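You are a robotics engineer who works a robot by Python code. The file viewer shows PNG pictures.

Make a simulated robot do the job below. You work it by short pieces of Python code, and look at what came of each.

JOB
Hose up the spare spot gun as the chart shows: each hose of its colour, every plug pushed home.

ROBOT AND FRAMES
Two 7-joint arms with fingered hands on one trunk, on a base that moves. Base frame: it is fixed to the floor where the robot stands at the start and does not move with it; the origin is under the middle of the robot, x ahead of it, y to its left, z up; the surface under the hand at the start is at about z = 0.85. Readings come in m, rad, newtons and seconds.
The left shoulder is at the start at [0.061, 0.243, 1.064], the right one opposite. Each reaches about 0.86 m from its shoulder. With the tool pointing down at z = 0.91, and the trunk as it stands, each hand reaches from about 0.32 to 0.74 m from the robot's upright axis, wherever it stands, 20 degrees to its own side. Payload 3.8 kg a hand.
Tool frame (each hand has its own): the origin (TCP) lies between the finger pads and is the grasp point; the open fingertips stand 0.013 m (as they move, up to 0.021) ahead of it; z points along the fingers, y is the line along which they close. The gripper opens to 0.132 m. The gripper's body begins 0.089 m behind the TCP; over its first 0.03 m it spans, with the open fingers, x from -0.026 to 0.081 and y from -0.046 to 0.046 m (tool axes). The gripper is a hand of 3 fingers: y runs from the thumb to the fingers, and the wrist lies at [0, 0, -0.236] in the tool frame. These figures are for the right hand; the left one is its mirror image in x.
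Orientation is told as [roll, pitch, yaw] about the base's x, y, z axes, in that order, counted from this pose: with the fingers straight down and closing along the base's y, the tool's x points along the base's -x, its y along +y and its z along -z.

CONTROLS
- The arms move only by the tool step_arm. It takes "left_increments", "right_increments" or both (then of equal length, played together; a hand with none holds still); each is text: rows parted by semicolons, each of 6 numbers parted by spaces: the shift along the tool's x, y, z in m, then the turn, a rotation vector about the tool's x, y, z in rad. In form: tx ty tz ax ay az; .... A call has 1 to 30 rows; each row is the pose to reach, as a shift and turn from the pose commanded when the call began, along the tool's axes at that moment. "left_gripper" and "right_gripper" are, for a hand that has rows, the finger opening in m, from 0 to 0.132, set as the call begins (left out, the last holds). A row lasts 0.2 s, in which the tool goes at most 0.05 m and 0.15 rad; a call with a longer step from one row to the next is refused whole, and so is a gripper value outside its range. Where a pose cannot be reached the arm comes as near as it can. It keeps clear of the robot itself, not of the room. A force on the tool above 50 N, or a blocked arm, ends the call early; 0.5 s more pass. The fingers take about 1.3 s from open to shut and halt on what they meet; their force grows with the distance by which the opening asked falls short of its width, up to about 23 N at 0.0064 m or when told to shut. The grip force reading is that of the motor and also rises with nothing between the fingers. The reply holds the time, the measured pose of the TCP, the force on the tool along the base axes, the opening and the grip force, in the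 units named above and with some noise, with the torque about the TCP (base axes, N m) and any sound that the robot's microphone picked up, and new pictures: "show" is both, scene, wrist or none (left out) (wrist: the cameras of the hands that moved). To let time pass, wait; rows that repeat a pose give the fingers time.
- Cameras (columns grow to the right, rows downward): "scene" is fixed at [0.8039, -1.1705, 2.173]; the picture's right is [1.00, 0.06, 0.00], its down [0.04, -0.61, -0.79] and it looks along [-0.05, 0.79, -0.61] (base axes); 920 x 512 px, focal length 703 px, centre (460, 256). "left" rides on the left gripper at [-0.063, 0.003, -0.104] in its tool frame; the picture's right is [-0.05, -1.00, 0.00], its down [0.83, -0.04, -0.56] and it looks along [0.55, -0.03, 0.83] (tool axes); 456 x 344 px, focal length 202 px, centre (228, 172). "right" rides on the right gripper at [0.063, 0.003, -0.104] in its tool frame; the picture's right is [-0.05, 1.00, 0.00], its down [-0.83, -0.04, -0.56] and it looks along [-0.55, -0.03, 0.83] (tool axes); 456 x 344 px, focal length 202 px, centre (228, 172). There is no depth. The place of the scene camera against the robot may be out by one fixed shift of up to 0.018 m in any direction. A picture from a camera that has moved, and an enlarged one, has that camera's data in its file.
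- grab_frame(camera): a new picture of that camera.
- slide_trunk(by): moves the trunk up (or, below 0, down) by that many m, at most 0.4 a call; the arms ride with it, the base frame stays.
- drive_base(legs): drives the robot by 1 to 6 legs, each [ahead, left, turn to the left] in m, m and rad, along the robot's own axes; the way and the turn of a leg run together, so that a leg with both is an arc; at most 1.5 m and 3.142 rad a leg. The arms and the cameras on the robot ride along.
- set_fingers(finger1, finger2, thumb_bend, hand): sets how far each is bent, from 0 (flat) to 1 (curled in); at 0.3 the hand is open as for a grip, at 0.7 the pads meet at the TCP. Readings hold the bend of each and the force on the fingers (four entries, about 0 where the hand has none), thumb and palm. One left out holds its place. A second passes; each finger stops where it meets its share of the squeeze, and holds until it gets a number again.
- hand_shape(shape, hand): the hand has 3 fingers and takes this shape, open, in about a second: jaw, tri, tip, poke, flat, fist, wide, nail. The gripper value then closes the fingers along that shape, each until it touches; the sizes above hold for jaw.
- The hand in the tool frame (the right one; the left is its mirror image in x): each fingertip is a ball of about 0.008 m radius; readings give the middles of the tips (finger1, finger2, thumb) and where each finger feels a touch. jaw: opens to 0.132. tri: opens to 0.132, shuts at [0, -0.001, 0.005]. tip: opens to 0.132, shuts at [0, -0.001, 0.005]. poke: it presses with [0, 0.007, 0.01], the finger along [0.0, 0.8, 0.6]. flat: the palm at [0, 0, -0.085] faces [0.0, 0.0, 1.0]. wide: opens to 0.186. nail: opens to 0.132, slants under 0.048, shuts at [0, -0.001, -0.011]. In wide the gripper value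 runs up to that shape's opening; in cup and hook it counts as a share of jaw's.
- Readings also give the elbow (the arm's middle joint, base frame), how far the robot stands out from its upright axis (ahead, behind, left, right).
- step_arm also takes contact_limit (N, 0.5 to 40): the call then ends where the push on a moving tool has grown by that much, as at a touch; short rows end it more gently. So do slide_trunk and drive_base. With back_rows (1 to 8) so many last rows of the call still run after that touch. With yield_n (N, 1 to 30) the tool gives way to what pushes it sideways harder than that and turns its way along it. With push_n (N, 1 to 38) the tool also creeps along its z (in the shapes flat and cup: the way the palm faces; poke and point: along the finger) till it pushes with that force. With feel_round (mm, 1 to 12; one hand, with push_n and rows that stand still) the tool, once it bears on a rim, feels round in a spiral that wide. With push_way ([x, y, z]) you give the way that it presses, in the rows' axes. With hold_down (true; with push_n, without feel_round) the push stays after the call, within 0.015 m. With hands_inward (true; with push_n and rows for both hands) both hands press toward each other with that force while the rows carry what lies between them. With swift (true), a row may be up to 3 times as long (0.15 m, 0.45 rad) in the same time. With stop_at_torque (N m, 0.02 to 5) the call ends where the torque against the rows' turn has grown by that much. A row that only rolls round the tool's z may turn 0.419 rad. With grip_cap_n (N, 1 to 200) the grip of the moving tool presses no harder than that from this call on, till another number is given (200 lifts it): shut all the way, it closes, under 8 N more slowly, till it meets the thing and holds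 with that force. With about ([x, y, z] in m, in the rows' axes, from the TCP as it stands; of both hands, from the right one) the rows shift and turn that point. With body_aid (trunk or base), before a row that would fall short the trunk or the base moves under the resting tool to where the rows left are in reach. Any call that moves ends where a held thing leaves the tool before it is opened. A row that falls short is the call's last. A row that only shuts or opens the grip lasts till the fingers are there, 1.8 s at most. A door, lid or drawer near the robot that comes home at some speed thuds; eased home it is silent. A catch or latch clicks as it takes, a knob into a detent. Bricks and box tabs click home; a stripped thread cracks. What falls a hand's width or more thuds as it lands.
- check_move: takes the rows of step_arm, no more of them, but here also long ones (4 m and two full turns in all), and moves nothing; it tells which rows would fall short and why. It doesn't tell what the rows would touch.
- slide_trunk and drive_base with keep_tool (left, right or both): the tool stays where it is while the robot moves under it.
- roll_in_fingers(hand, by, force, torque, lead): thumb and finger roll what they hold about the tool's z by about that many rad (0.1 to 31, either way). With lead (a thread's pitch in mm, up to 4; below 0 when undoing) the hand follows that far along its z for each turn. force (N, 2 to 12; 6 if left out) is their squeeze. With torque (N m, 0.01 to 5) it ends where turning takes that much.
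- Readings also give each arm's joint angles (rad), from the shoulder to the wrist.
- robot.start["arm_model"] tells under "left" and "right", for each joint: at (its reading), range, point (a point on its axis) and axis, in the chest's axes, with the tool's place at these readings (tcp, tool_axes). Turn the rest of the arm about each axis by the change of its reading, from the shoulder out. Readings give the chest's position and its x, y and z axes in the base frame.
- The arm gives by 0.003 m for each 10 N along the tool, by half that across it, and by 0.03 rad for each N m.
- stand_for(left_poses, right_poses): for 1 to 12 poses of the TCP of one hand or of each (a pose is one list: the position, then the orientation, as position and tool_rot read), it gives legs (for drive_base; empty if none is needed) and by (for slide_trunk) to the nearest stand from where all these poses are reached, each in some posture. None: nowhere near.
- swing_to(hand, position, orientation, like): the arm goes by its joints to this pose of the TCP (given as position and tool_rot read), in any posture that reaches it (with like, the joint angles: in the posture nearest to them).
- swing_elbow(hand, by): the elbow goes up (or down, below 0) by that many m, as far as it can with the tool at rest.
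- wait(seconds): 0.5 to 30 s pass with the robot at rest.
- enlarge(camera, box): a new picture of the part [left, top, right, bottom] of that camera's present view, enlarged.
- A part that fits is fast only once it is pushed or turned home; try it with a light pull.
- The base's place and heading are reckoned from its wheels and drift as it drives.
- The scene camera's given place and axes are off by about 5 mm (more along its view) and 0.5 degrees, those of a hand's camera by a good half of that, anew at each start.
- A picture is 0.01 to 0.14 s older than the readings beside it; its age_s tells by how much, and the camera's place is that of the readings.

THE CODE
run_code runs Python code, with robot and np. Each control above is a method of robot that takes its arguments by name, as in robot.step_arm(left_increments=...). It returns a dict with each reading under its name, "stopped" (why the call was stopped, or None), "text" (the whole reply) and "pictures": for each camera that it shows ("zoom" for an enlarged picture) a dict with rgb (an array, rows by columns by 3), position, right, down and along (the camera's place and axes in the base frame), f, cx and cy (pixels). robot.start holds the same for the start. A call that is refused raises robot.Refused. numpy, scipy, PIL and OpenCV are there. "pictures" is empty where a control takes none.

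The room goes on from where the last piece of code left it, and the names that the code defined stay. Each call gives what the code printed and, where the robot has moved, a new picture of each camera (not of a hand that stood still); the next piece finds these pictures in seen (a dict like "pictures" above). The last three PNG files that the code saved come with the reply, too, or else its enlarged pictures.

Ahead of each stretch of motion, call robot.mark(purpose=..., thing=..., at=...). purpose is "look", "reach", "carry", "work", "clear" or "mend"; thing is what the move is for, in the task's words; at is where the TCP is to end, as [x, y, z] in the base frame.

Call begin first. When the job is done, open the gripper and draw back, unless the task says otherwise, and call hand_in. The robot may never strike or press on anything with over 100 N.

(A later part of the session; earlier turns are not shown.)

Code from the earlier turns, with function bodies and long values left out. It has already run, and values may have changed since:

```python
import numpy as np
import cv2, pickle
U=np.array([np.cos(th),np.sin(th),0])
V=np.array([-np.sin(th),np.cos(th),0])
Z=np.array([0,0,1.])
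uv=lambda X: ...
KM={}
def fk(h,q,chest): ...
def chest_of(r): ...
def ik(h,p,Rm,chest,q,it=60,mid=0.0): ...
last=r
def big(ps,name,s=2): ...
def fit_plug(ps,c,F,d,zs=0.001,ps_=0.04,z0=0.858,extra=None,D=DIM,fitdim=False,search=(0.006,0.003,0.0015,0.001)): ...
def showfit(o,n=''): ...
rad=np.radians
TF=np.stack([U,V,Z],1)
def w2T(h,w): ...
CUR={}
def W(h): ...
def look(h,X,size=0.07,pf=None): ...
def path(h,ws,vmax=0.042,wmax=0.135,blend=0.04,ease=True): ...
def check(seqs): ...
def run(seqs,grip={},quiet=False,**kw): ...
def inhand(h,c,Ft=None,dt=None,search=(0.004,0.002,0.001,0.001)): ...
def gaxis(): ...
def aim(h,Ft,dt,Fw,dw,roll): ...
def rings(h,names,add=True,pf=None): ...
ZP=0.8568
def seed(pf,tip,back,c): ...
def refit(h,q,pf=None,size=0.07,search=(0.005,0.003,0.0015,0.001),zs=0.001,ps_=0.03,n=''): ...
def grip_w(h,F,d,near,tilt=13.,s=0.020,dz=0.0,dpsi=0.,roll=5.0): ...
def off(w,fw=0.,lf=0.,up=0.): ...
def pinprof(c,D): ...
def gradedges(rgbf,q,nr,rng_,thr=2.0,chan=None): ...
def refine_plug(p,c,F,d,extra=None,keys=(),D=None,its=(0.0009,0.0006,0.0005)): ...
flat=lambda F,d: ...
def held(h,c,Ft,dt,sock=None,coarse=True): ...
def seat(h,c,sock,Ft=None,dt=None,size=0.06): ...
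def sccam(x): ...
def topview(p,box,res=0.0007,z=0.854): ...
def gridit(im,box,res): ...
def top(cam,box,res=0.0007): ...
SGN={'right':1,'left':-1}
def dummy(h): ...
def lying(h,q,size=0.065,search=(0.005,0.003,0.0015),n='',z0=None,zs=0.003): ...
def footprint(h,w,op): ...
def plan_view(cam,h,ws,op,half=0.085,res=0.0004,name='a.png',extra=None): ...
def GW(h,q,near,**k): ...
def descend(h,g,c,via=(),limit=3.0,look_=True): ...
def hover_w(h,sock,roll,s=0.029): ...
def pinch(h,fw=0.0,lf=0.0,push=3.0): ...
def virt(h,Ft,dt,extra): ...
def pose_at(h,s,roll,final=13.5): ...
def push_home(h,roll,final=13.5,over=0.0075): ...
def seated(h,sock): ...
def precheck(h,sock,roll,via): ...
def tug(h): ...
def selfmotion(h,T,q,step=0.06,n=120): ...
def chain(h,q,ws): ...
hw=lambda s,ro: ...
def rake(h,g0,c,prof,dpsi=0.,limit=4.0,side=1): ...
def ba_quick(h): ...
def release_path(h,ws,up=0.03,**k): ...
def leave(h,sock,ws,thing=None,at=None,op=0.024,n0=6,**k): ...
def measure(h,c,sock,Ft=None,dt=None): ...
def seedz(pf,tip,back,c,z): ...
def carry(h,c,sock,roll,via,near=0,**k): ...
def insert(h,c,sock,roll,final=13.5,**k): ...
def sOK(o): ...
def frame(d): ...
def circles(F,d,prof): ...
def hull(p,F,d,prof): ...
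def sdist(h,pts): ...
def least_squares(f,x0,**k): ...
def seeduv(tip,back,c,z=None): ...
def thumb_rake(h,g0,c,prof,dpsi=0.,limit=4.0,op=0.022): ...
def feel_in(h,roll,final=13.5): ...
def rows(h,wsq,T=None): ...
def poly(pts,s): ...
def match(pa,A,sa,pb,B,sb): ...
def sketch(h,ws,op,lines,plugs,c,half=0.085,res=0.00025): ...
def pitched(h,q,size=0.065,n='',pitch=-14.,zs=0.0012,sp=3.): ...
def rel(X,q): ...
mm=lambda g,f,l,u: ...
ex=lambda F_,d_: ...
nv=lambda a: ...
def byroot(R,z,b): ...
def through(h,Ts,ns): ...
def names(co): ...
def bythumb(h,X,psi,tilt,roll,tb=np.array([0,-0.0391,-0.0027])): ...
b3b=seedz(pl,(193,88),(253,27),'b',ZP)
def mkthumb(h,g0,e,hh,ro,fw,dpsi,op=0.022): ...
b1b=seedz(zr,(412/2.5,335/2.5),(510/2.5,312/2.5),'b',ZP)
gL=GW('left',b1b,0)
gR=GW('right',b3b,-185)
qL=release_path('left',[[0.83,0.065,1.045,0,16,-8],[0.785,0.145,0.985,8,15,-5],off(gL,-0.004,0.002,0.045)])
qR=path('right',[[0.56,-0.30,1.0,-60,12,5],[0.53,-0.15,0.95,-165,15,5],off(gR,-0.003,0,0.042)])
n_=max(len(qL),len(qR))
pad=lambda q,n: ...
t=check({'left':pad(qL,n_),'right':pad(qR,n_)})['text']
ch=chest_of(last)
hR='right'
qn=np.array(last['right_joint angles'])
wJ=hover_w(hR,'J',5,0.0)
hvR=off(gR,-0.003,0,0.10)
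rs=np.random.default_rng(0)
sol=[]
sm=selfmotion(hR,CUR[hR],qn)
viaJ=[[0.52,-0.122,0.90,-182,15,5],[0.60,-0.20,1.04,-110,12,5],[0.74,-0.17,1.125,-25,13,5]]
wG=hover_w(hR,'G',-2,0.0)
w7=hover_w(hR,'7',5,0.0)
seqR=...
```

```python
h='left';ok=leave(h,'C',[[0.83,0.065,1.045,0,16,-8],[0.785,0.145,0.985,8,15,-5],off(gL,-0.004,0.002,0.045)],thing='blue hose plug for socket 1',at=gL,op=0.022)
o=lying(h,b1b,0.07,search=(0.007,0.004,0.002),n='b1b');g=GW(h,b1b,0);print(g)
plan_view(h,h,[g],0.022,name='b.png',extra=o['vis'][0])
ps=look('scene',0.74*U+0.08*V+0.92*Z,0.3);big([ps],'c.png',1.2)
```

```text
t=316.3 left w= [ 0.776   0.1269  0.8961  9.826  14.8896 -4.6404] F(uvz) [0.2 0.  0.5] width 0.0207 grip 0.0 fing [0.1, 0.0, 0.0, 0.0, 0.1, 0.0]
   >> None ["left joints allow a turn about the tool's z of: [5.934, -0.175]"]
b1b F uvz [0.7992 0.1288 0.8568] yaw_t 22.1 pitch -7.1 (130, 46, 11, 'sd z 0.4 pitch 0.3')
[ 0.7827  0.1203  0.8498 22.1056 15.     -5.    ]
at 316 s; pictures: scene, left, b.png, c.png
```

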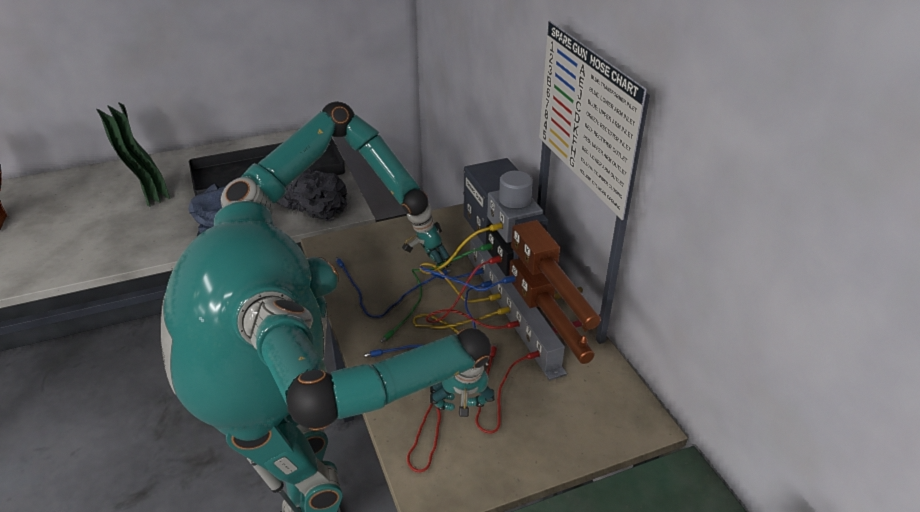

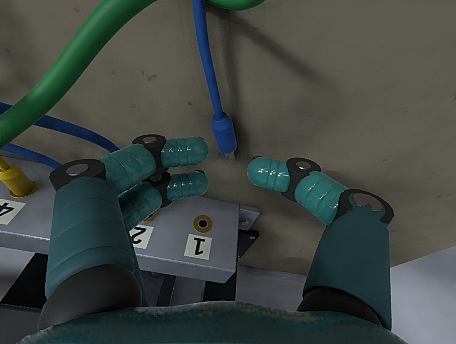

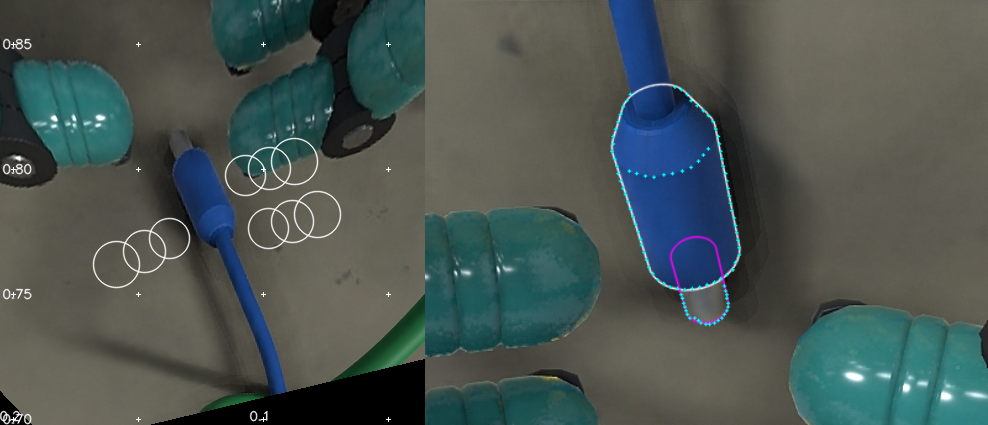

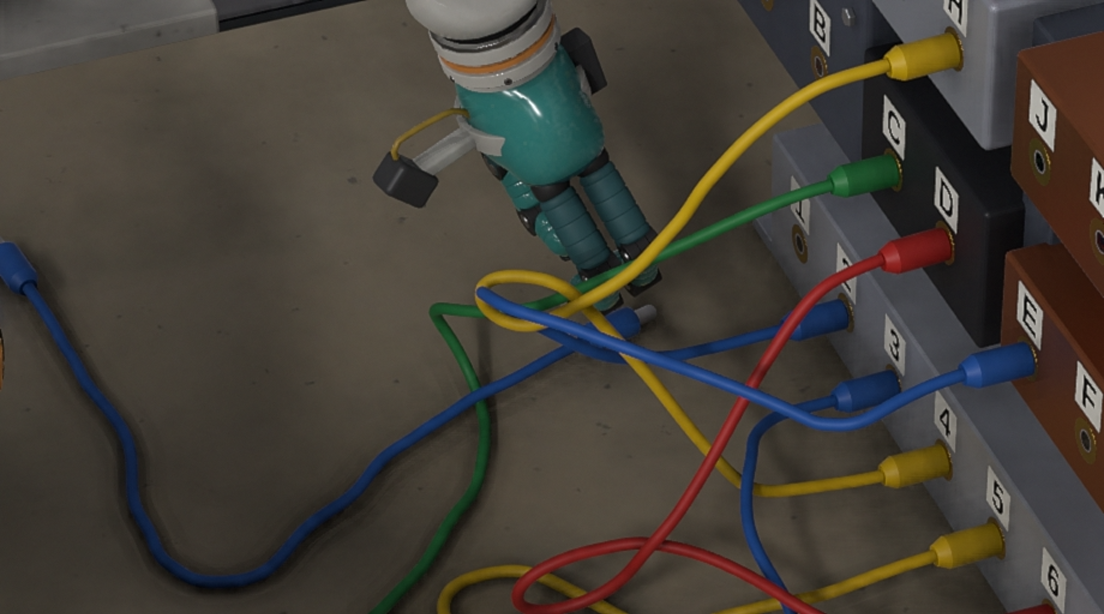

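```python
g=GW(h,b1b,0,tilt=10.5,dpsi=-6.,dz=0.001);via1=[[0.792,0.121,0.872,12,13,-6],[0.818,0.122,0.882,3,16,-7]]
if precheck(h,'1',-7,[g]+via1):
    o=descend(h,g,'b');ok,fw=sOK(o);print(ok,fw)
    ok=ok and pinch(h,fw) and carry(h,'b','1',-7,via1) and insert(h,'b','1',-7)
    print(ok)
ps=look('scene',0.70*U+0.05*V+0.95*Z,0.5);big([ps],'c.png',1.5)
```

```text
every row is in reach
t=319.2 left w= [ 0.7829  0.1224  0.8497 16.268  10.622  -5.0454] F(uvz) [-0.6  0.7  2.3] width 0.0207 grip 0.0 fing [0.1, 0.0, 0.0, 0.0, 2.4, 0.0]
   >> None ['left_touch: [-, -, [-0.0058, -0.0211, -0.0044]]', "left joints allow a turn about the tool's z of: [5.934, -0.175]"]
   height over plan -0.9 mm
held F uvz [0.7997 0.1292 0.8565] yaw_t 22.0 pitch -7.2 (129, 36, 12, 'sd z 0.2 pitch 0.2')
   in tool [ 0.019  -0.0012 -0.0035] tilt 17.2 yaw -6.3
   s=20.8
True 0.00014176437306837736
t=321.2 left w= [ 0.7836  0.1216  0.8481 16.2583 10.5862 -5.1233] F(uvz) [-0.5  0.9  3.4] width 0.0109 grip 23.4 fing [10.8, 9.5, 0.0, 0.0, 18.7, 0.0]
   >> None ['left_mean force: [-0.82, 0.04, 3.81]', 'left_touch: [[-0.011, 0.0065, -0.0117], [0.0111, 0.0067, -0.0112], [0.0015, -0.0083, -0.0124]]', 'right_mean force: [0.35, 0.31, -0.18]', "left joints allow a turn about the tool's z of: [5.934, -0.175]"]
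t=322.7 left w= [ 0.8416  0.12    0.8775 -2.6082 17.1765 -7.214 ] F(uvz) [-0.3  0.  -0.4] width 0.0101 grip 16.0 fing [5.9, 7.0, 0.0, 0.0, 13.0, 0.0]
   >> None ['left_touch: [[-0.0101, 0.0071, -0.0118], [0.0097, 0.0073, -0.0099], [0.0011, -0.0083, -0.0119]]', "left joints allow a turn about the tool's z of: [5.411, -0.873]"]
held F uvz [0.8599 0.1232 0.8863] yaw_t 5.6 pitch -0.5 (62, 35, 12, 'sd z 0.3 pitch 0.4')
   in tool [ 0.02   -0.0029 -0.0035] tilt 16.5 yaw -8.3
   ring off(vz mm) [0.5 0.2] r 0.01024 q 0.83
   tip-socket (uvz mm) [-13.6   0.9   1.6]
t=324.9 left w= [ 0.8631  0.123   0.8746 -8.3081 17.768  -6.9439] F(uvz) [-2.8 -0.7  0.1] width 0.0101 grip 23.2 fing [7.4, 7.5, 0.0, 0.0, 13.4, 0.0]
   >> None ['left_touch: [[-0.0094, 0.0066, -0.012], [0.0103, 0.0071, -0.0103], [0.0005, -0.0086, -0.0123]]', "left joints allow a turn about the tool's z of: [5.236, -1.222]"]
   body 7.9 mm from the ring
t=326.6 left w= [ 0.8741  0.1231  0.8736 -8.3905 17.6037 -6.8636] F(uvz) [-11.9  -2.8  -1. ] width 0.0101 grip 22.9 fing [12.4, 10.8, 0.0, 0.0, 19.2, 0.0]
   >> None ['left_touch: [[-0.0089, 0.0083, -0.0131], [0.0098, 0.0071, -0.0094], [0.0005, -0.0069, -0.0122]]', "left joints allow a turn about the tool's z of: [5.061, -1.222]", 'heard: snap']
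t=327.5 left w= [ 0.8737  0.123   0.8741 -8.3702 17.9041 -6.9517] F(uvz) [ 4.1 -2.1 -3. ] width 0.0096 grip 22.8 fing [9.2, 9.9, 0.1, 0.0, 16.9, 0.1]
   >> None ['left_mean force: [4.79, -0.16, -2.62]', 'left_touch: [[-0.0096, 0.0063, -0.0121], [0.0099, 0.0068, -0.0098], [0.0014, -0.0063, -0.013]]', 'right_mean force: [0.1, -0.13, 0.22]', "left joints allow a turn about the tool's z of: [5.236, -1.222]"]
   pull 4.3 N, hand came back 0.3 mm
RESULT True
True
at 328 s; pictures: scene, left, a.png, c.png
```

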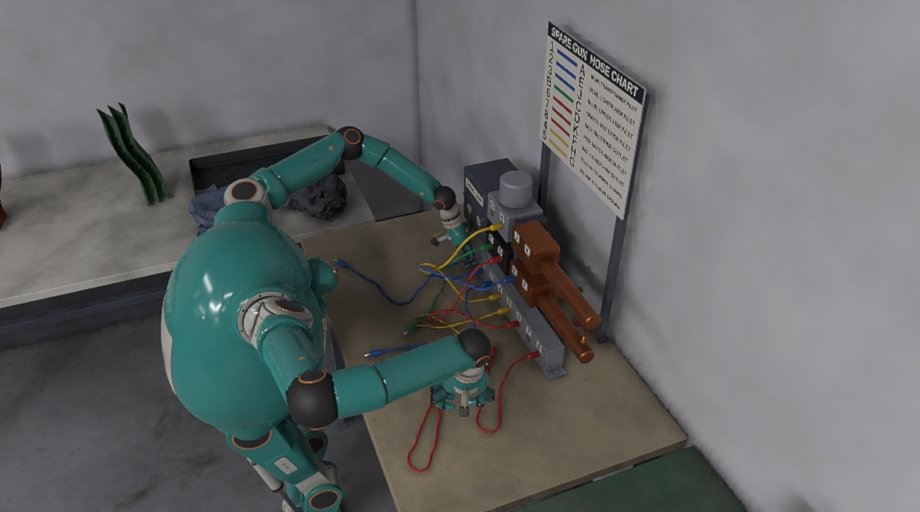

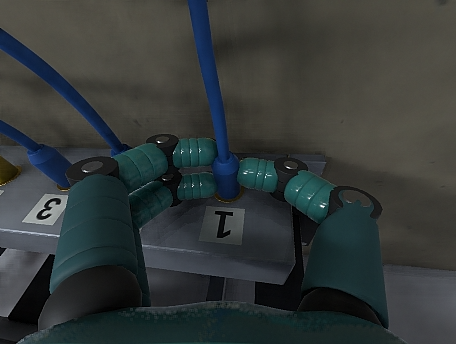

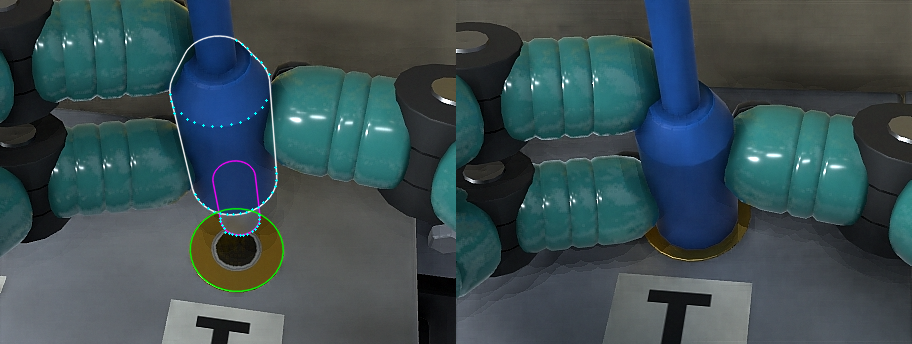

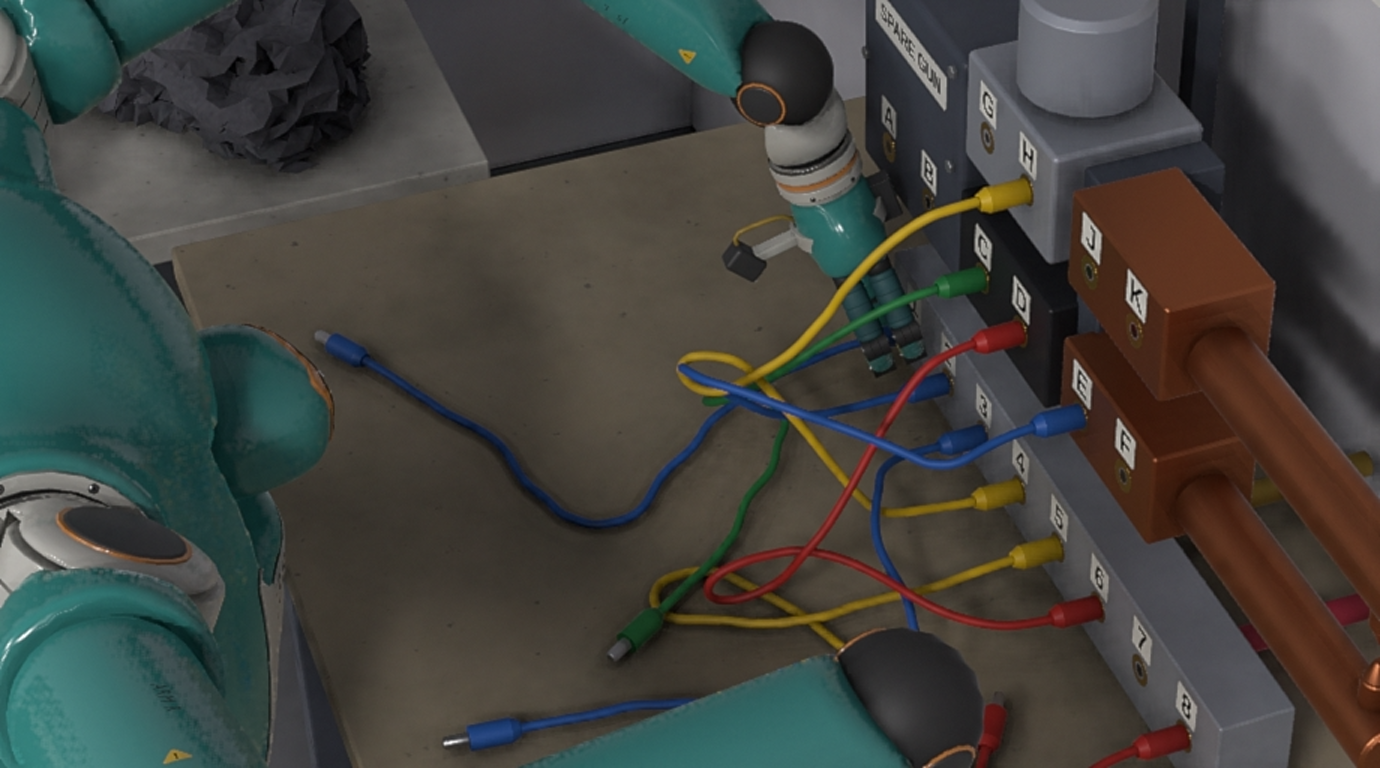

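```python
ps=look('scene',0.69*U+0.0*V+0.92*Z,0.28);zr=look('right',TF@np.array([0.70,0.0,0.93]),0.32);big([ps],'c.png',1.5);big([zr],'a.png',2.5)
```

```text
at 328 s; pictures: c.png, a.png
```

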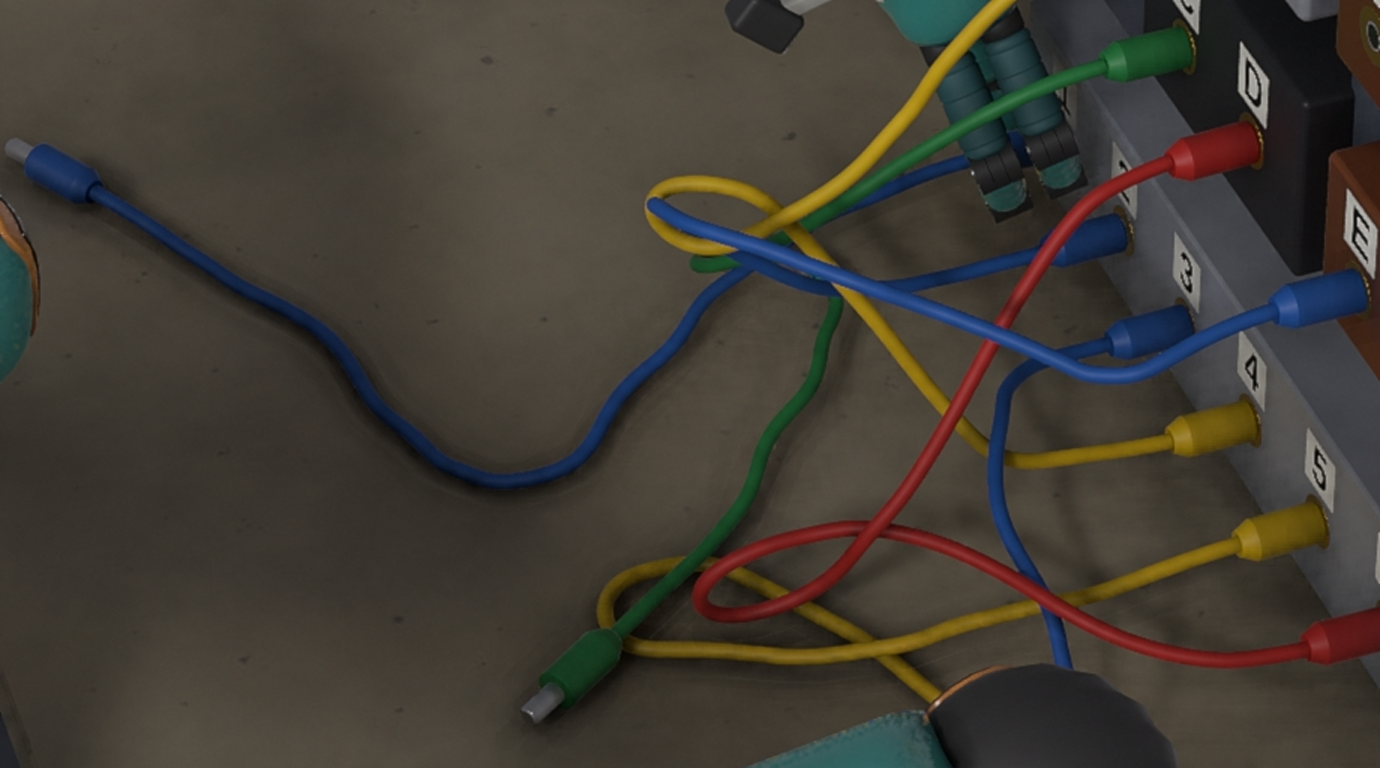

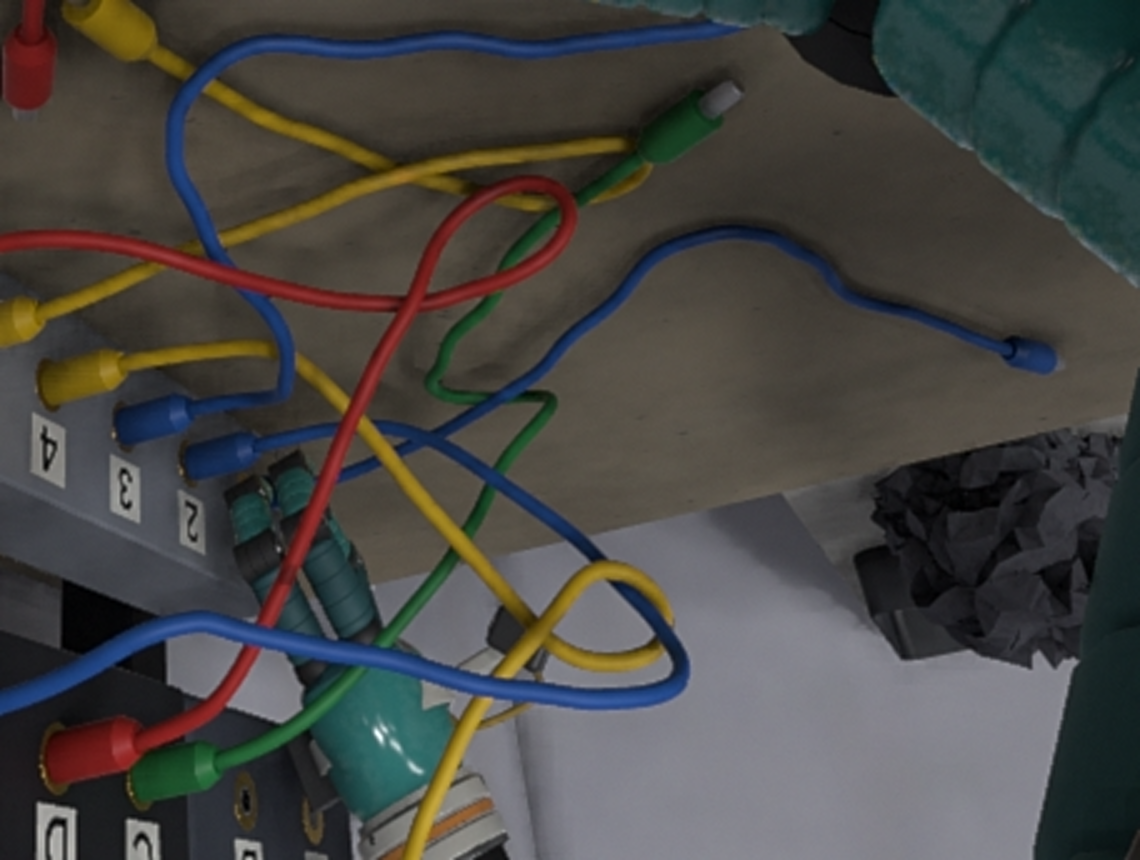

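```python
gf=seedz(ps,(528/1.5,716/1.5),(618/1.5,634/1.5),'g',ZP);zs_=look('scene',gf['F'],0.08);zr_=look('right',gf['F'],0.07)
o=fit_plug([zs_,zr_],'g',gf['F'],gf['d'],z0=ZP,zs=0.002,ps_=0.1,search=(0.004,0.002,0.0015));showfit(o,'gf');gf.update(F=o['F'],d=o['d']);big([cv2.resize(v_,(600,int(600*v_.shape[0]/v_.shape[1])))[:330] for v_ in o['vis']],'b.png',1)
print('red');match(zr,[(415,300),(435,245),(480,197),(530,182),(568,210),(550,250),(490,287)],2.5,ps,[(880,527),(850,565),(810,595),(760,612),(715,613),(700,590),(725,562),(790,535),(860,526)],1.5)
def densify(L,n=8):L=np.array(L,float);return np.concatenate([a+(b-a)*np.linspace(0,1,n)[:,None] for a,b in zip(L[:-1],L[1:])])
OBS=dict(yel=densify([[0.857,-0.047,1.12],[0.8,-0.036,1.092],[0.769,-0.033,1.053],[0.742,-0.022,1.014],[0.72,-0.011,0.995],[0.70,0.008,0.976],[0.684,0.019,0.991],[0.692,0.007,1.006],[0.713,0.002,1.002],[0.74,-0.005,0.965],[0.79,-0.04,0.89]]),
 blu=densify([[0.833,-0.136,1.006],[0.793,-0.136,1.0],[0.736,-0.085,1.017],[0.707,-0.062,1.024],[0.683,-0.037,1.024],[0.676,-0.009,1.013],[0.688,0.021,0.988],[0.703,0.026,0.968],[0.72,0.031,0.948],[0.748,0.038,0.923],[0.782,0.052,0.898]]))
def handballs():
    B_=[((0,y,z),0.028) for y in(-0.018,0,0.018) for z in(-0.11,-0.125)]+[((0,0,z),0.033) for z in(-0.15,-0.17,-0.19)]+[((0,0,z),0.04) for z in(-0.215,-0.236)]
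    B_+=[((0.068,0.003,-0.11),0.018),((0.04,0,-0.117),0.008),((-0.033,0,-0.11),0.014)]
    for x in(0.012,-0.012):B_+=[((x,y,z),0.01) for y,z in((0.03,-0.085),(0.043,-0.065),(0.055,-0.045),(0.042,-0.02),(0.019,-0.011))]
    B_+=[((0,-y,z),0.011) for y,z in((0.033,-0.085),(0.046,-0.067),(0.058,-0.048),(0.043,-0.019),(0.02,-0.012))];return B_
HB=handballs()
def clearance(h,w,obs=None):
    p_,M_=w2T(h,w);C_=np.array([uv(p_+M_@(np.array(c)*[SGN[h],1,1])) for c,_ in HB]);rr=np.array([r_ for _,r_ in HB]);out={}
    for k,L in (obs or OBS).items():
        D_=np.linalg.norm(C_[:,None]-L[None],axis=2)-rr[:,None]-0.003;i,j=np.unravel_index(D_.argmin(),D_.shape);out[k]=(int(D_[i,j]*1000),HB[i][0])
    return out
for tl_ in(15.,10.,6.):
  for dp in(0,10):
    g=GW(h,gf,-150,tilt=tl_,dpsi=dp);print(np.round(g,3),clearance(h,g),clearance(h,off(g,0.0,0,0.022)))
```

```text
gf F uvz [ 0.6124 -0.072   0.8576] yaw_t -145.8 pitch -0.2 [(118, 0.23), (121, 0.24)]
red
[415. 300.] [([0.725, -0.087, 0.904], np.float64(0.1))]
[435. 245.] [([0.719, -0.075, 0.881], np.float64(0.0)), ([0.732, -0.03, 0.86], np.float64(0.0))]
[480. 197.] [([0.702, -0.064, 0.862], np.float64(0.0)), ([0.718, 0.001, 0.83], np.float64(0.0))]
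[530. 182.] [([0.683, -0.058, 0.859], np.float64(0.0)), ([0.693, -0.013, 0.837], np.float64(0.1))]
[568. 210.] [([0.672, -0.057, 0.873], np.float64(0.2))]
[550. 250.] [([0.67, -0.11, 0.909], np.float64(0.0)), ([0.681, -0.062, 0.888], np.float64(0.0))]
[490. 287.] [([0.689, -0.123, 0.921], np.float64(0.0)), ([0.703, -0.067, 0.897], np.float64(0.0))]
[   0.627   -0.06     0.85  -145.84    15.      -5.   ] {'yel': (21, (0.068, 0.003, -0.11)), 'blu': (-21, (0, 0, -0.19))} {'yel': (4, (0.068, 0.003, -0.11)), 'blu': (-16, (0, 0, -0.17))}
[   0.627   -0.061    0.85  -135.84    15.      -5.   ] {'yel': (17, (0.068, 0.003, -0.11)), 'blu': (-22, (0, 0, -0.19))} {'yel': (-3, (0.068, 0.003, -0.11)), 'blu': (-17, (0, 0, -0.17))}
[   0.627   -0.06     0.85  -145.84    10.      -5.   ] {'yel': (17, (0.068, 0.003, -0.11)), 'blu': (-7, (0, 0, -0.19))} {'yel': (2, (0.068, 0.003, -0.11)), 'blu': (-3, (0, 0, -0.17))}
[   0.627   -0.06     0.85  -135.84    10.      -5.   ] {'yel': (12, (0.068, 0.003, -0.11)), 'blu': (-9, (0, 0, -0.19))} {'yel': (-4, (0.068, 0.003, -0.11)), 'blu': (-4, (0, 0, -0.17))}
[   0.628   -0.06     0.85  -145.84     6.      -5.   ] {'yel': (16, (0.068, 0.003, -0.11)), 'blu': (5, (0, 0, -0.19))} {'yel': (4, (0.068, 0.003, -0.11)), 'blu': (7, (0, 0, -0.15))}
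[   0.628   -0.06     0.85  -135.84     6.      -5.   ] {'yel': (10, (0.068, 0.003, -0.11)), 'blu': (2, (0, 0, -0.19))} {'yel': (0, (0.068, 0.003, -0.11)), 'blu': (5, (0, 0, -0.15))}
at 328 s; pictures: b.png
```

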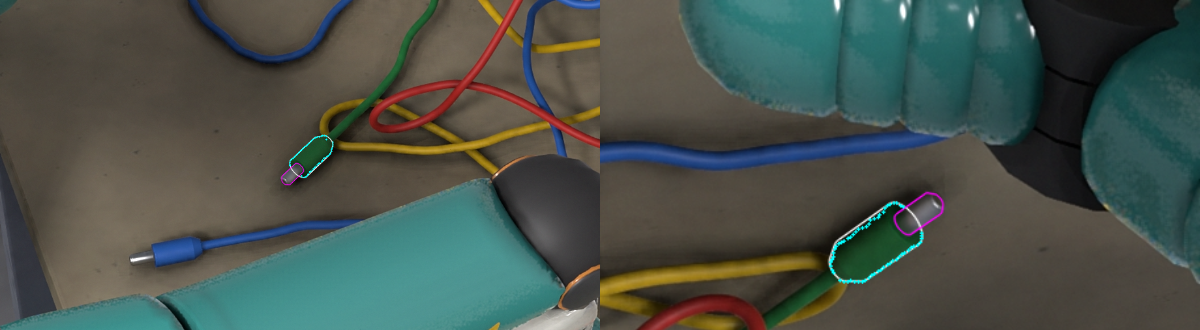

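```python
OBS['grn']=densify([[0.857,0.013,1.01],[0.813,0.018,1.0],[0.78,0.04,0.97],[0.755,0.07,0.93],[0.735,0.12,0.885],[0.76,0.11,0.855]])
g=GW(h,gf,-150,tilt=11.);hv=off(g,0.036,0,0.034)
wsL=[[0.835,0.145,0.925,-12,16,-6],[0.73,0.19,0.96,-45,14,-5],[0.59,0.09,0.96,-100,12,-5],[0.57,-0.065,0.91,-136,11,-5],hv]
q=release_path(h,wsL);cl=[clearance(h,w) for w in q];print({k:min((c[k][0],i,c[k][1]) for i,c in enumerate(cl)) for k in OBS},len(q))
viaB=[off(g,0.012,0,0.012),off(g,0.04,-0.01,0.03),[0.585,0.02,0.93,-115,12,-5],[0.66,0.125,1.0,-55,14,-6],[0.78,0.125,1.02,-10,16,-7]]
qq=np.concatenate([a+(np.array(b)-a)*np.linspace(0,1,6)[:,None] for a,b in zip(np.array([g]+viaB),viaB+[hover_w(h,'B',-7)])]);cl=[clearance(h,w) for w in qq];print({k:min((c[k][0],i,c[k][1]) for i,c in enumerate(cl[4:])) for k in OBS})
if precheck(h,'B',-7,wsL+[g]+viaB):
    ok=leave(h,'1',wsL,thing='free plug of the green hose',at=g,op=0.0225)
    o=lying(h,gf,n='gf');g=GW(h,gf,-150,tilt=11.);print(g)
    plan_view(h,h,[g],0.022,name='b.png',extra=o['vis'][0])
    ps=look('scene',0.69*U+0.0*V+0.95*Z,0.34);big([ps],'c.png',1.2)
```

```text
{'yel': (25, 21, (0.068, 0.003, -0.11)), 'blu': (9, 21, (0.068, 0.003, -0.11)), 'grn': (47, 4, (0.012, 0.055, -0.045))} 24
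{'yel': (11, 10, (0.068, 0.003, -0.11)), 'blu': (0, 0, (0, 0, -0.17)), 'grn': (37, 31, (0.012, 0.042, -0.02))}
every row is in reach
t=332.8 left w= [   0.5987   -0.0786    0.8847 -145.9171   11.1646   -5.3026] F(uvz) [-0.1  0.3  0.1] width 0.0229 grip 0.1 fing [0.0, 0.0, 0.0, 0.0, 0.0, 0.0]
   >> None ["left joints allow a turn about the tool's z of: [3.491, -3.491]"]
gf F uvz [ 0.6114 -0.0719  0.8565] yaw_t -147.2 pitch -0.7 (131, 61, 8, 'sd z 0.3 pitch 0.5')
[   0.6264   -0.0603    0.8497 -147.2094   11.       -5.    ]
at 333 s; pictures: scene, left, b.png, c.png
```

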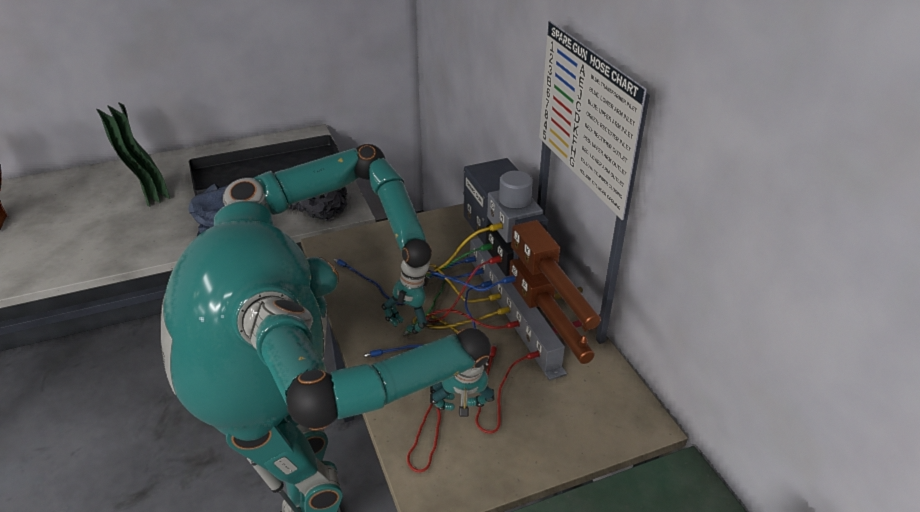

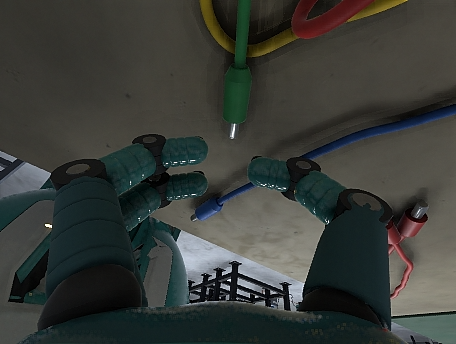

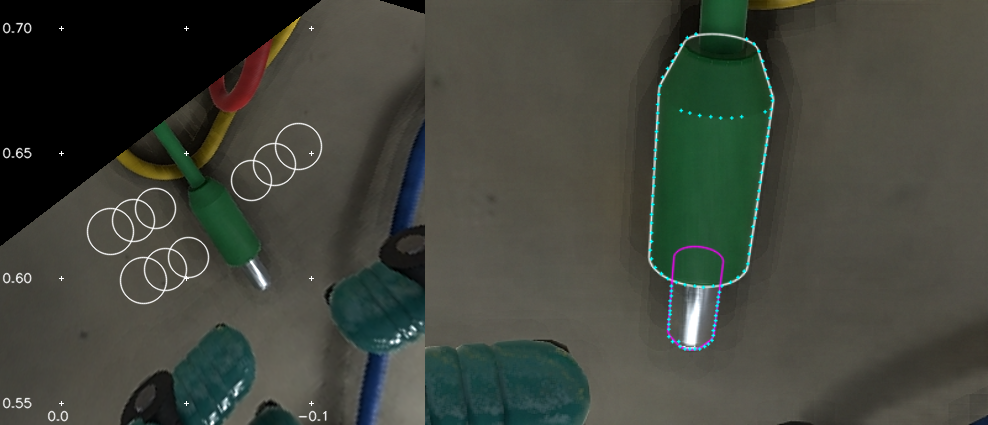

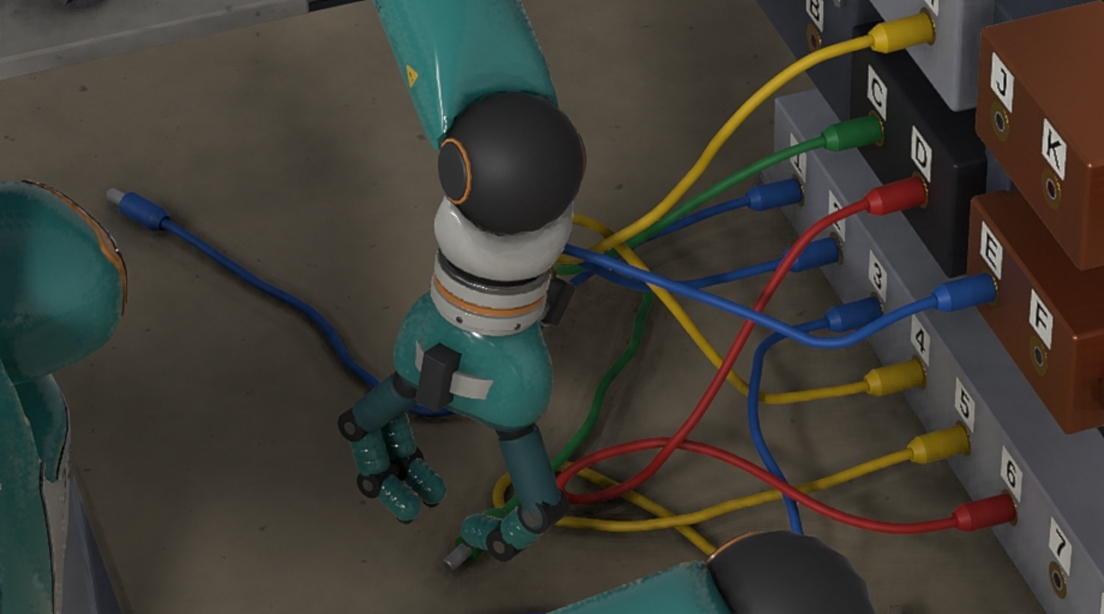

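```python
robot.mark(purpose='reach',thing='free plug of the green hose',at=list(w2T(h,g)[0]))
q=[mm(g,f_,0,u_) for f_,u_ in[(32,30),(27,25),(22,20.5),(17,16.5),(12,12.5),(7.5,9),(3.5,6),(1,3.5),(0,2),(0,0.5),(0,-1),(0,-2.2),(0,-3.2)]]
r=run({h:q},contact_limit=3.0);print('   off plan',np.round((W(h)-g)[:3]*1000,1))
o=held(h,'g',np.array([0.0195,0.0,-0.003]),np.array([0.98,0,0.19]));big(o['vis'],'a.png',1);ok,fw=sOK(o);print(ok,fw)
viaB=[off(g,0.012,0,0.012),off(g,0.04,-0.01,0.03),[0.58,0.02,0.93,-115,12,-5],[0.66,0.13,1.0,-55,14,-6],[0.78,0.125,1.02,-10,15,-7]]
ok=ok and pinch(h,fw) and carry(h,'g','B',-7,viaB) and insert(h,'g','B',-7)
print(ok)
ps=look('scene',0.70*U+0.05*V+0.95*Z,0.5);big([ps],'c.png',1.5)
```

```text
t=336.2 left w= [   0.6258   -0.0604    0.8495 -147.156    10.782    -4.7747] F(uvz) [0.2 0.7 0.4] width 0.023 grip 0.1 fing [0.2, 0.1, 0.0, 0.1, 0.3, 0.1]
   >> stopped in row 13 (left hand): the force on the tool changed by as much as was asked; the commanded pose now lies on the row's line, as far along as the tool got ['left_touch: [-, -, [-0.0048, -0.0225, -0.0039]]', "left joints allow a turn about the tool's z of: [3.316, -3.491]", "stopped in row 13 (left hand): the force on the tool changed by as much as was asked; the commanded pose now lies on the row's line, as far along as the tool got"]
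   off plan [-0.7 -0.2 -0.1]
held F uvz [ 0.608  -0.0736  0.8541] yaw_t -147.1 pitch -0.2 (128, 37, 6, 'sd z 0.3 pitch 0.3')
   in tool [ 0.0225 -0.0011 -0.0004] tilt 11.0 yaw -0.0
True 0.003
t=337.3 left w= [   0.6219   -0.0623    0.8482 -147.1913   10.7401   -4.816 ] F(uvz) [-0.5  1.1  0.8] width 0.0123 grip 18.4 fing [8.2, 6.3, 0.0, 0.0, 13.7, 0.0]
   >> None ['left_mean force: [-0.24, 0.81, 2.9]', 'left_touch: [[-0.0105, 0.0072, -0.0114], [0.0105, 0.0071, -0.0109], [0.0002, -0.0081, -0.0133]]', 'right_mean force: [0.13, 0.0, 0.26]', "left joints allow a turn about the tool's z of: [3.316, -3.491]"]
t=342.3 left w= [ 0.8436  0.1015  1.0025 -2.6044 16.8921 -7.174 ] F(uvz) [ 0.1 -1.5 -0.3] width 0.0097 grip 15.9 fing [6.9, 5.4, 0.0, 0.0, 12.4, 0.0]
   >> None ['left_touch: [[-0.0095, 0.0063, -0.0109], [0.0124, 0.0052, -0.0073], [0.0005, -0.0091, -0.0114]]', "left joints allow a turn about the tool's z of: [5.411, -0.873]"]
held F uvz [0.863  0.1043 1.0089] yaw_t 0.9 pitch 4.2 (52, 42, 11, 'sd z 0.7 pitch 0.6')
   in tool [ 0.0204 -0.0029 -0.0009] tilt 12.3 yaw -2.9
   ring off(vz mm) [1.  0.6] r 0.01018 q 0.86
   tip-socket (uvz mm) [-10.4   0.2   0. ]
t=344.4 left w= [ 0.8586  0.1018  1.004  -2.8716 12.9338 -6.7914] F(uvz) [-8.3  0.7 -0.2] width 0.01 grip 23.1 fing [10.9, 8.3, 0.0, 0.1, 18.3, 0.1]
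   >> None ['left_touch: [[-0.0101, 0.0072, -0.0114], [0.0115, 0.0067, -0.0089], [0.0003, -0.0097, -0.0121]]', "left joints allow a turn about the tool's z of: [5.236, -1.047]"]
   body 11.0 mm from the ring
held F uvz [0.876  0.1046 1.0115] yaw_t 1.4 pitch 0.7 (49, 39, 11, 'sd z 0.5 pitch 0.4')
   in tool [ 0.0185 -0.0028 -0.0039] tilt 11.7 yaw -4.1
   ring off(vz mm) [0.6 0.1] r 0.01029 q 0.60
   tip-socket (uvz mm) [2.6 1.  2.2]
t=346.5 left w= [ 0.8664  0.1023  1.0032 -4.3073 13.2009 -7.1164] F(uvz) [-3.5  0.4 -2.6] width 0.0097 grip 23.1 fing [10.7, 7.8, 0.0, 0.0, 18.5, 0.1]
   >> None ['left_touch: [[-0.0095, 0.0068, -0.0117], [0.0113, 0.006, -0.0079], [0.0002, -0.0088, -0.0107]]', "left joints allow a turn about the tool's z of: [5.236, -0.873]"]
t=348.4 left w= [ 0.8755  0.1006  1.0014 -4.3826 13.2304 -7.1259] F(uvz) [-18.3   0.9  -1.5] width 0.0098 grip 23.2 fing [13.0, 9.9, 0.0, 0.1, 20.6, 0.0]
   >> None ['left_touch: [[-0.0092, 0.0064, -0.0113], [0.0126, 0.0057, -0.0081], [0.0007, -0.0097, -0.0111]]', "left joints allow a turn about the tool's z of: [5.236, -1.222]", 'heard: snap']
t=349.3 left w= [ 0.8746  0.1013  1.0026 -4.3572 13.7534 -7.246 ] F(uvz) [ 4.3 -0.9 -3.9] width 0.0092 grip 23.2 fing [8.6, 8.1, 0.0, 0.0, 17.1, 0.1]
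   >> None ['left_mean force: [4.05, 1.28, -3.92]', 'left_touch: [[-0.0099, 0.0064, -0.0107], [0.0107, 0.006, -0.0075], [-0.0006, -0.0098, -0.0105]]', 'right_mean force: [-0.24, -0.25, -0.52]', "left joints allow a turn about the tool's z of: [5.236, -0.873]"]
   pull 4.2 N, hand came back 0.9 mm
RESULT True
True
at 349 s; pictures: scene, left, a.png, c.png
```

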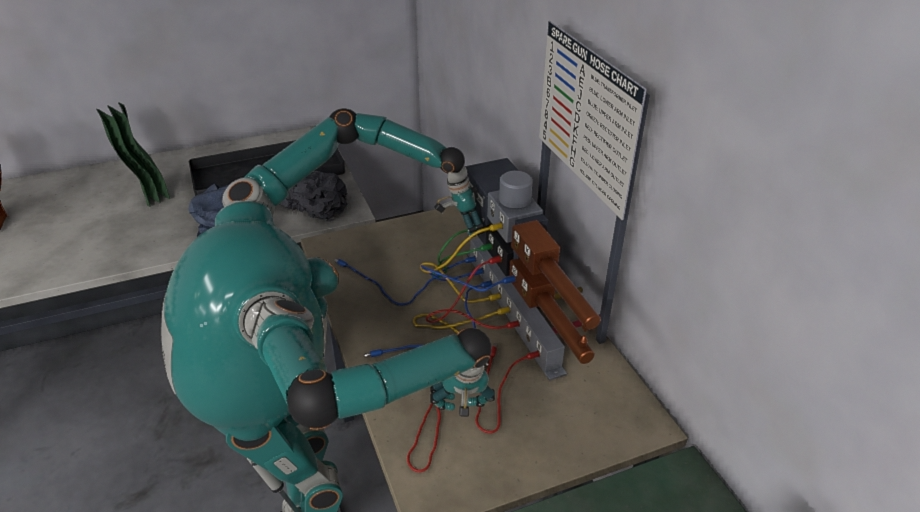

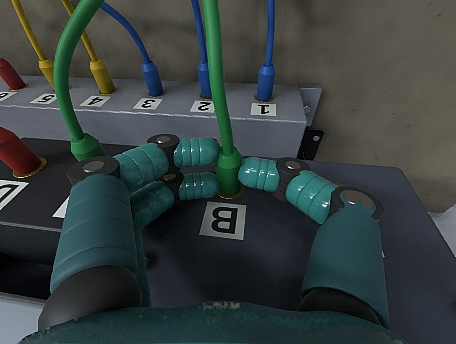

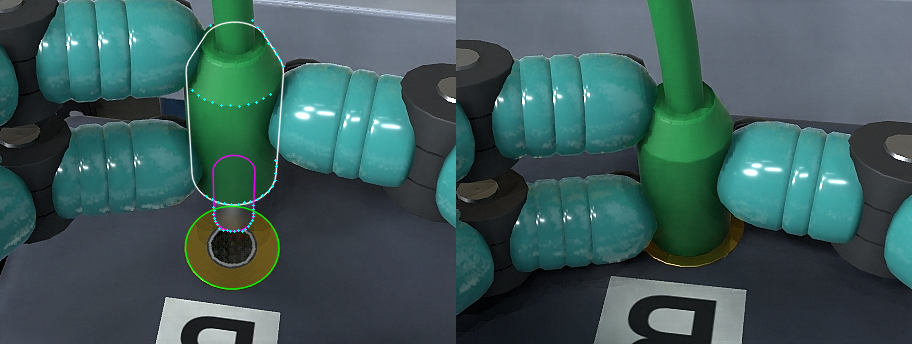

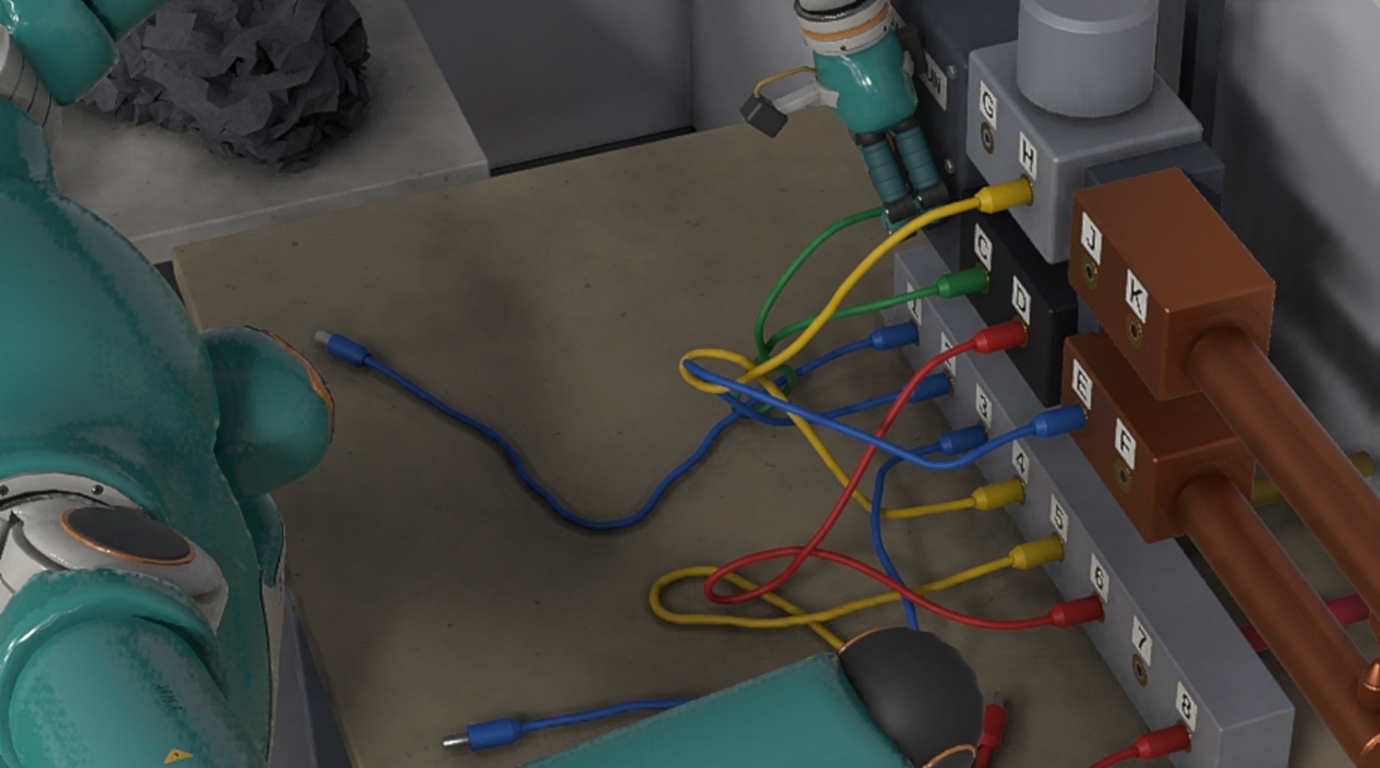

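```python
b1a=seedz(ps,(317/1.5,333/1.5),(366/1.5,359/1.5),'b',ZP);zs_=look('scene',b1a['F'],0.08)
o=fit_plug([zs_],'b',b1a['F'],b1a['d'],z0=ZP,zs=0.0005,ps_=0.03,search=(0.004,0.002,0.0015));showfit(o,'b1a');b1a.update(F=o['F'],d=o['d']);big(o['vis'],'b.png',0.6)
ch=chest_of(last);qn=np.array(last['left_joint angles']);print(qn)
gA=GW(h,b1a,120);print(gA);hvA=off(gA,-0.004,0,0.12);sol=[]
for k in range(60):
    q0_=KM[h]['lo']+rs.random(7)*(KM[h]['hi']-KM[h]['lo']);q_,e_,mg=ik(h,*w2T(h,hvA),ch,q0_,it=80,mid=0.15)
    if e_<1e-3 and mg>0.1 and not any(np.abs(q_-s[0]).max()<0.3 for s in sol):sol.append((q_,mg))
for s in sorted(sol,key=lambda s:-s[1]):print(np.round(s[0],2),'%.2f'%s[1],np.round(uv(fk(h,s[0],ch)[2][3]),2))
wA=hover_w(h,'A',-6,0.0);wG=hover_w(h,'G',-6,0.0)
seqL=[hvA,gA,[0.55,0.29,0.93,105,15,-5],[0.7,0.24,1.02,40,15,-5],wA,[0.7,0.1,1.15,-40,15,-5],[0.76,-0.21,1.0,-87,15,-5],[0.76,-0.21,0.85,-87,15,-5],[0.7,-0.1,1.13,-50,15,-5],wG]
for s in sorted(sol,key=lambda s:-s[1]):
    if s[0][5]<0 and s[0][0]>1:print('---');chain(h,s[0],seqL);break
```

```text
b1a F uvz [0.5148 0.2955 0.8564] yaw_t 120.6 pitch -1.4 [(133, 0.35)]
[ 2.049  0.873 -1.932  1.276 -1.072  1.005  2.178]
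[  0.5255   0.2805   0.8498 120.5664  15.      -5.    ]
[-0.58  2.3   0.72  2.38 -1.35  1.29 -1.49] 0.13 [0.39 0.43 1.34]
[-0.57  2.3   0.7   2.38  1.79 -1.29  1.65] 0.13 [0.39 0.43 1.35]
at 349 s; pictures: b.png
```

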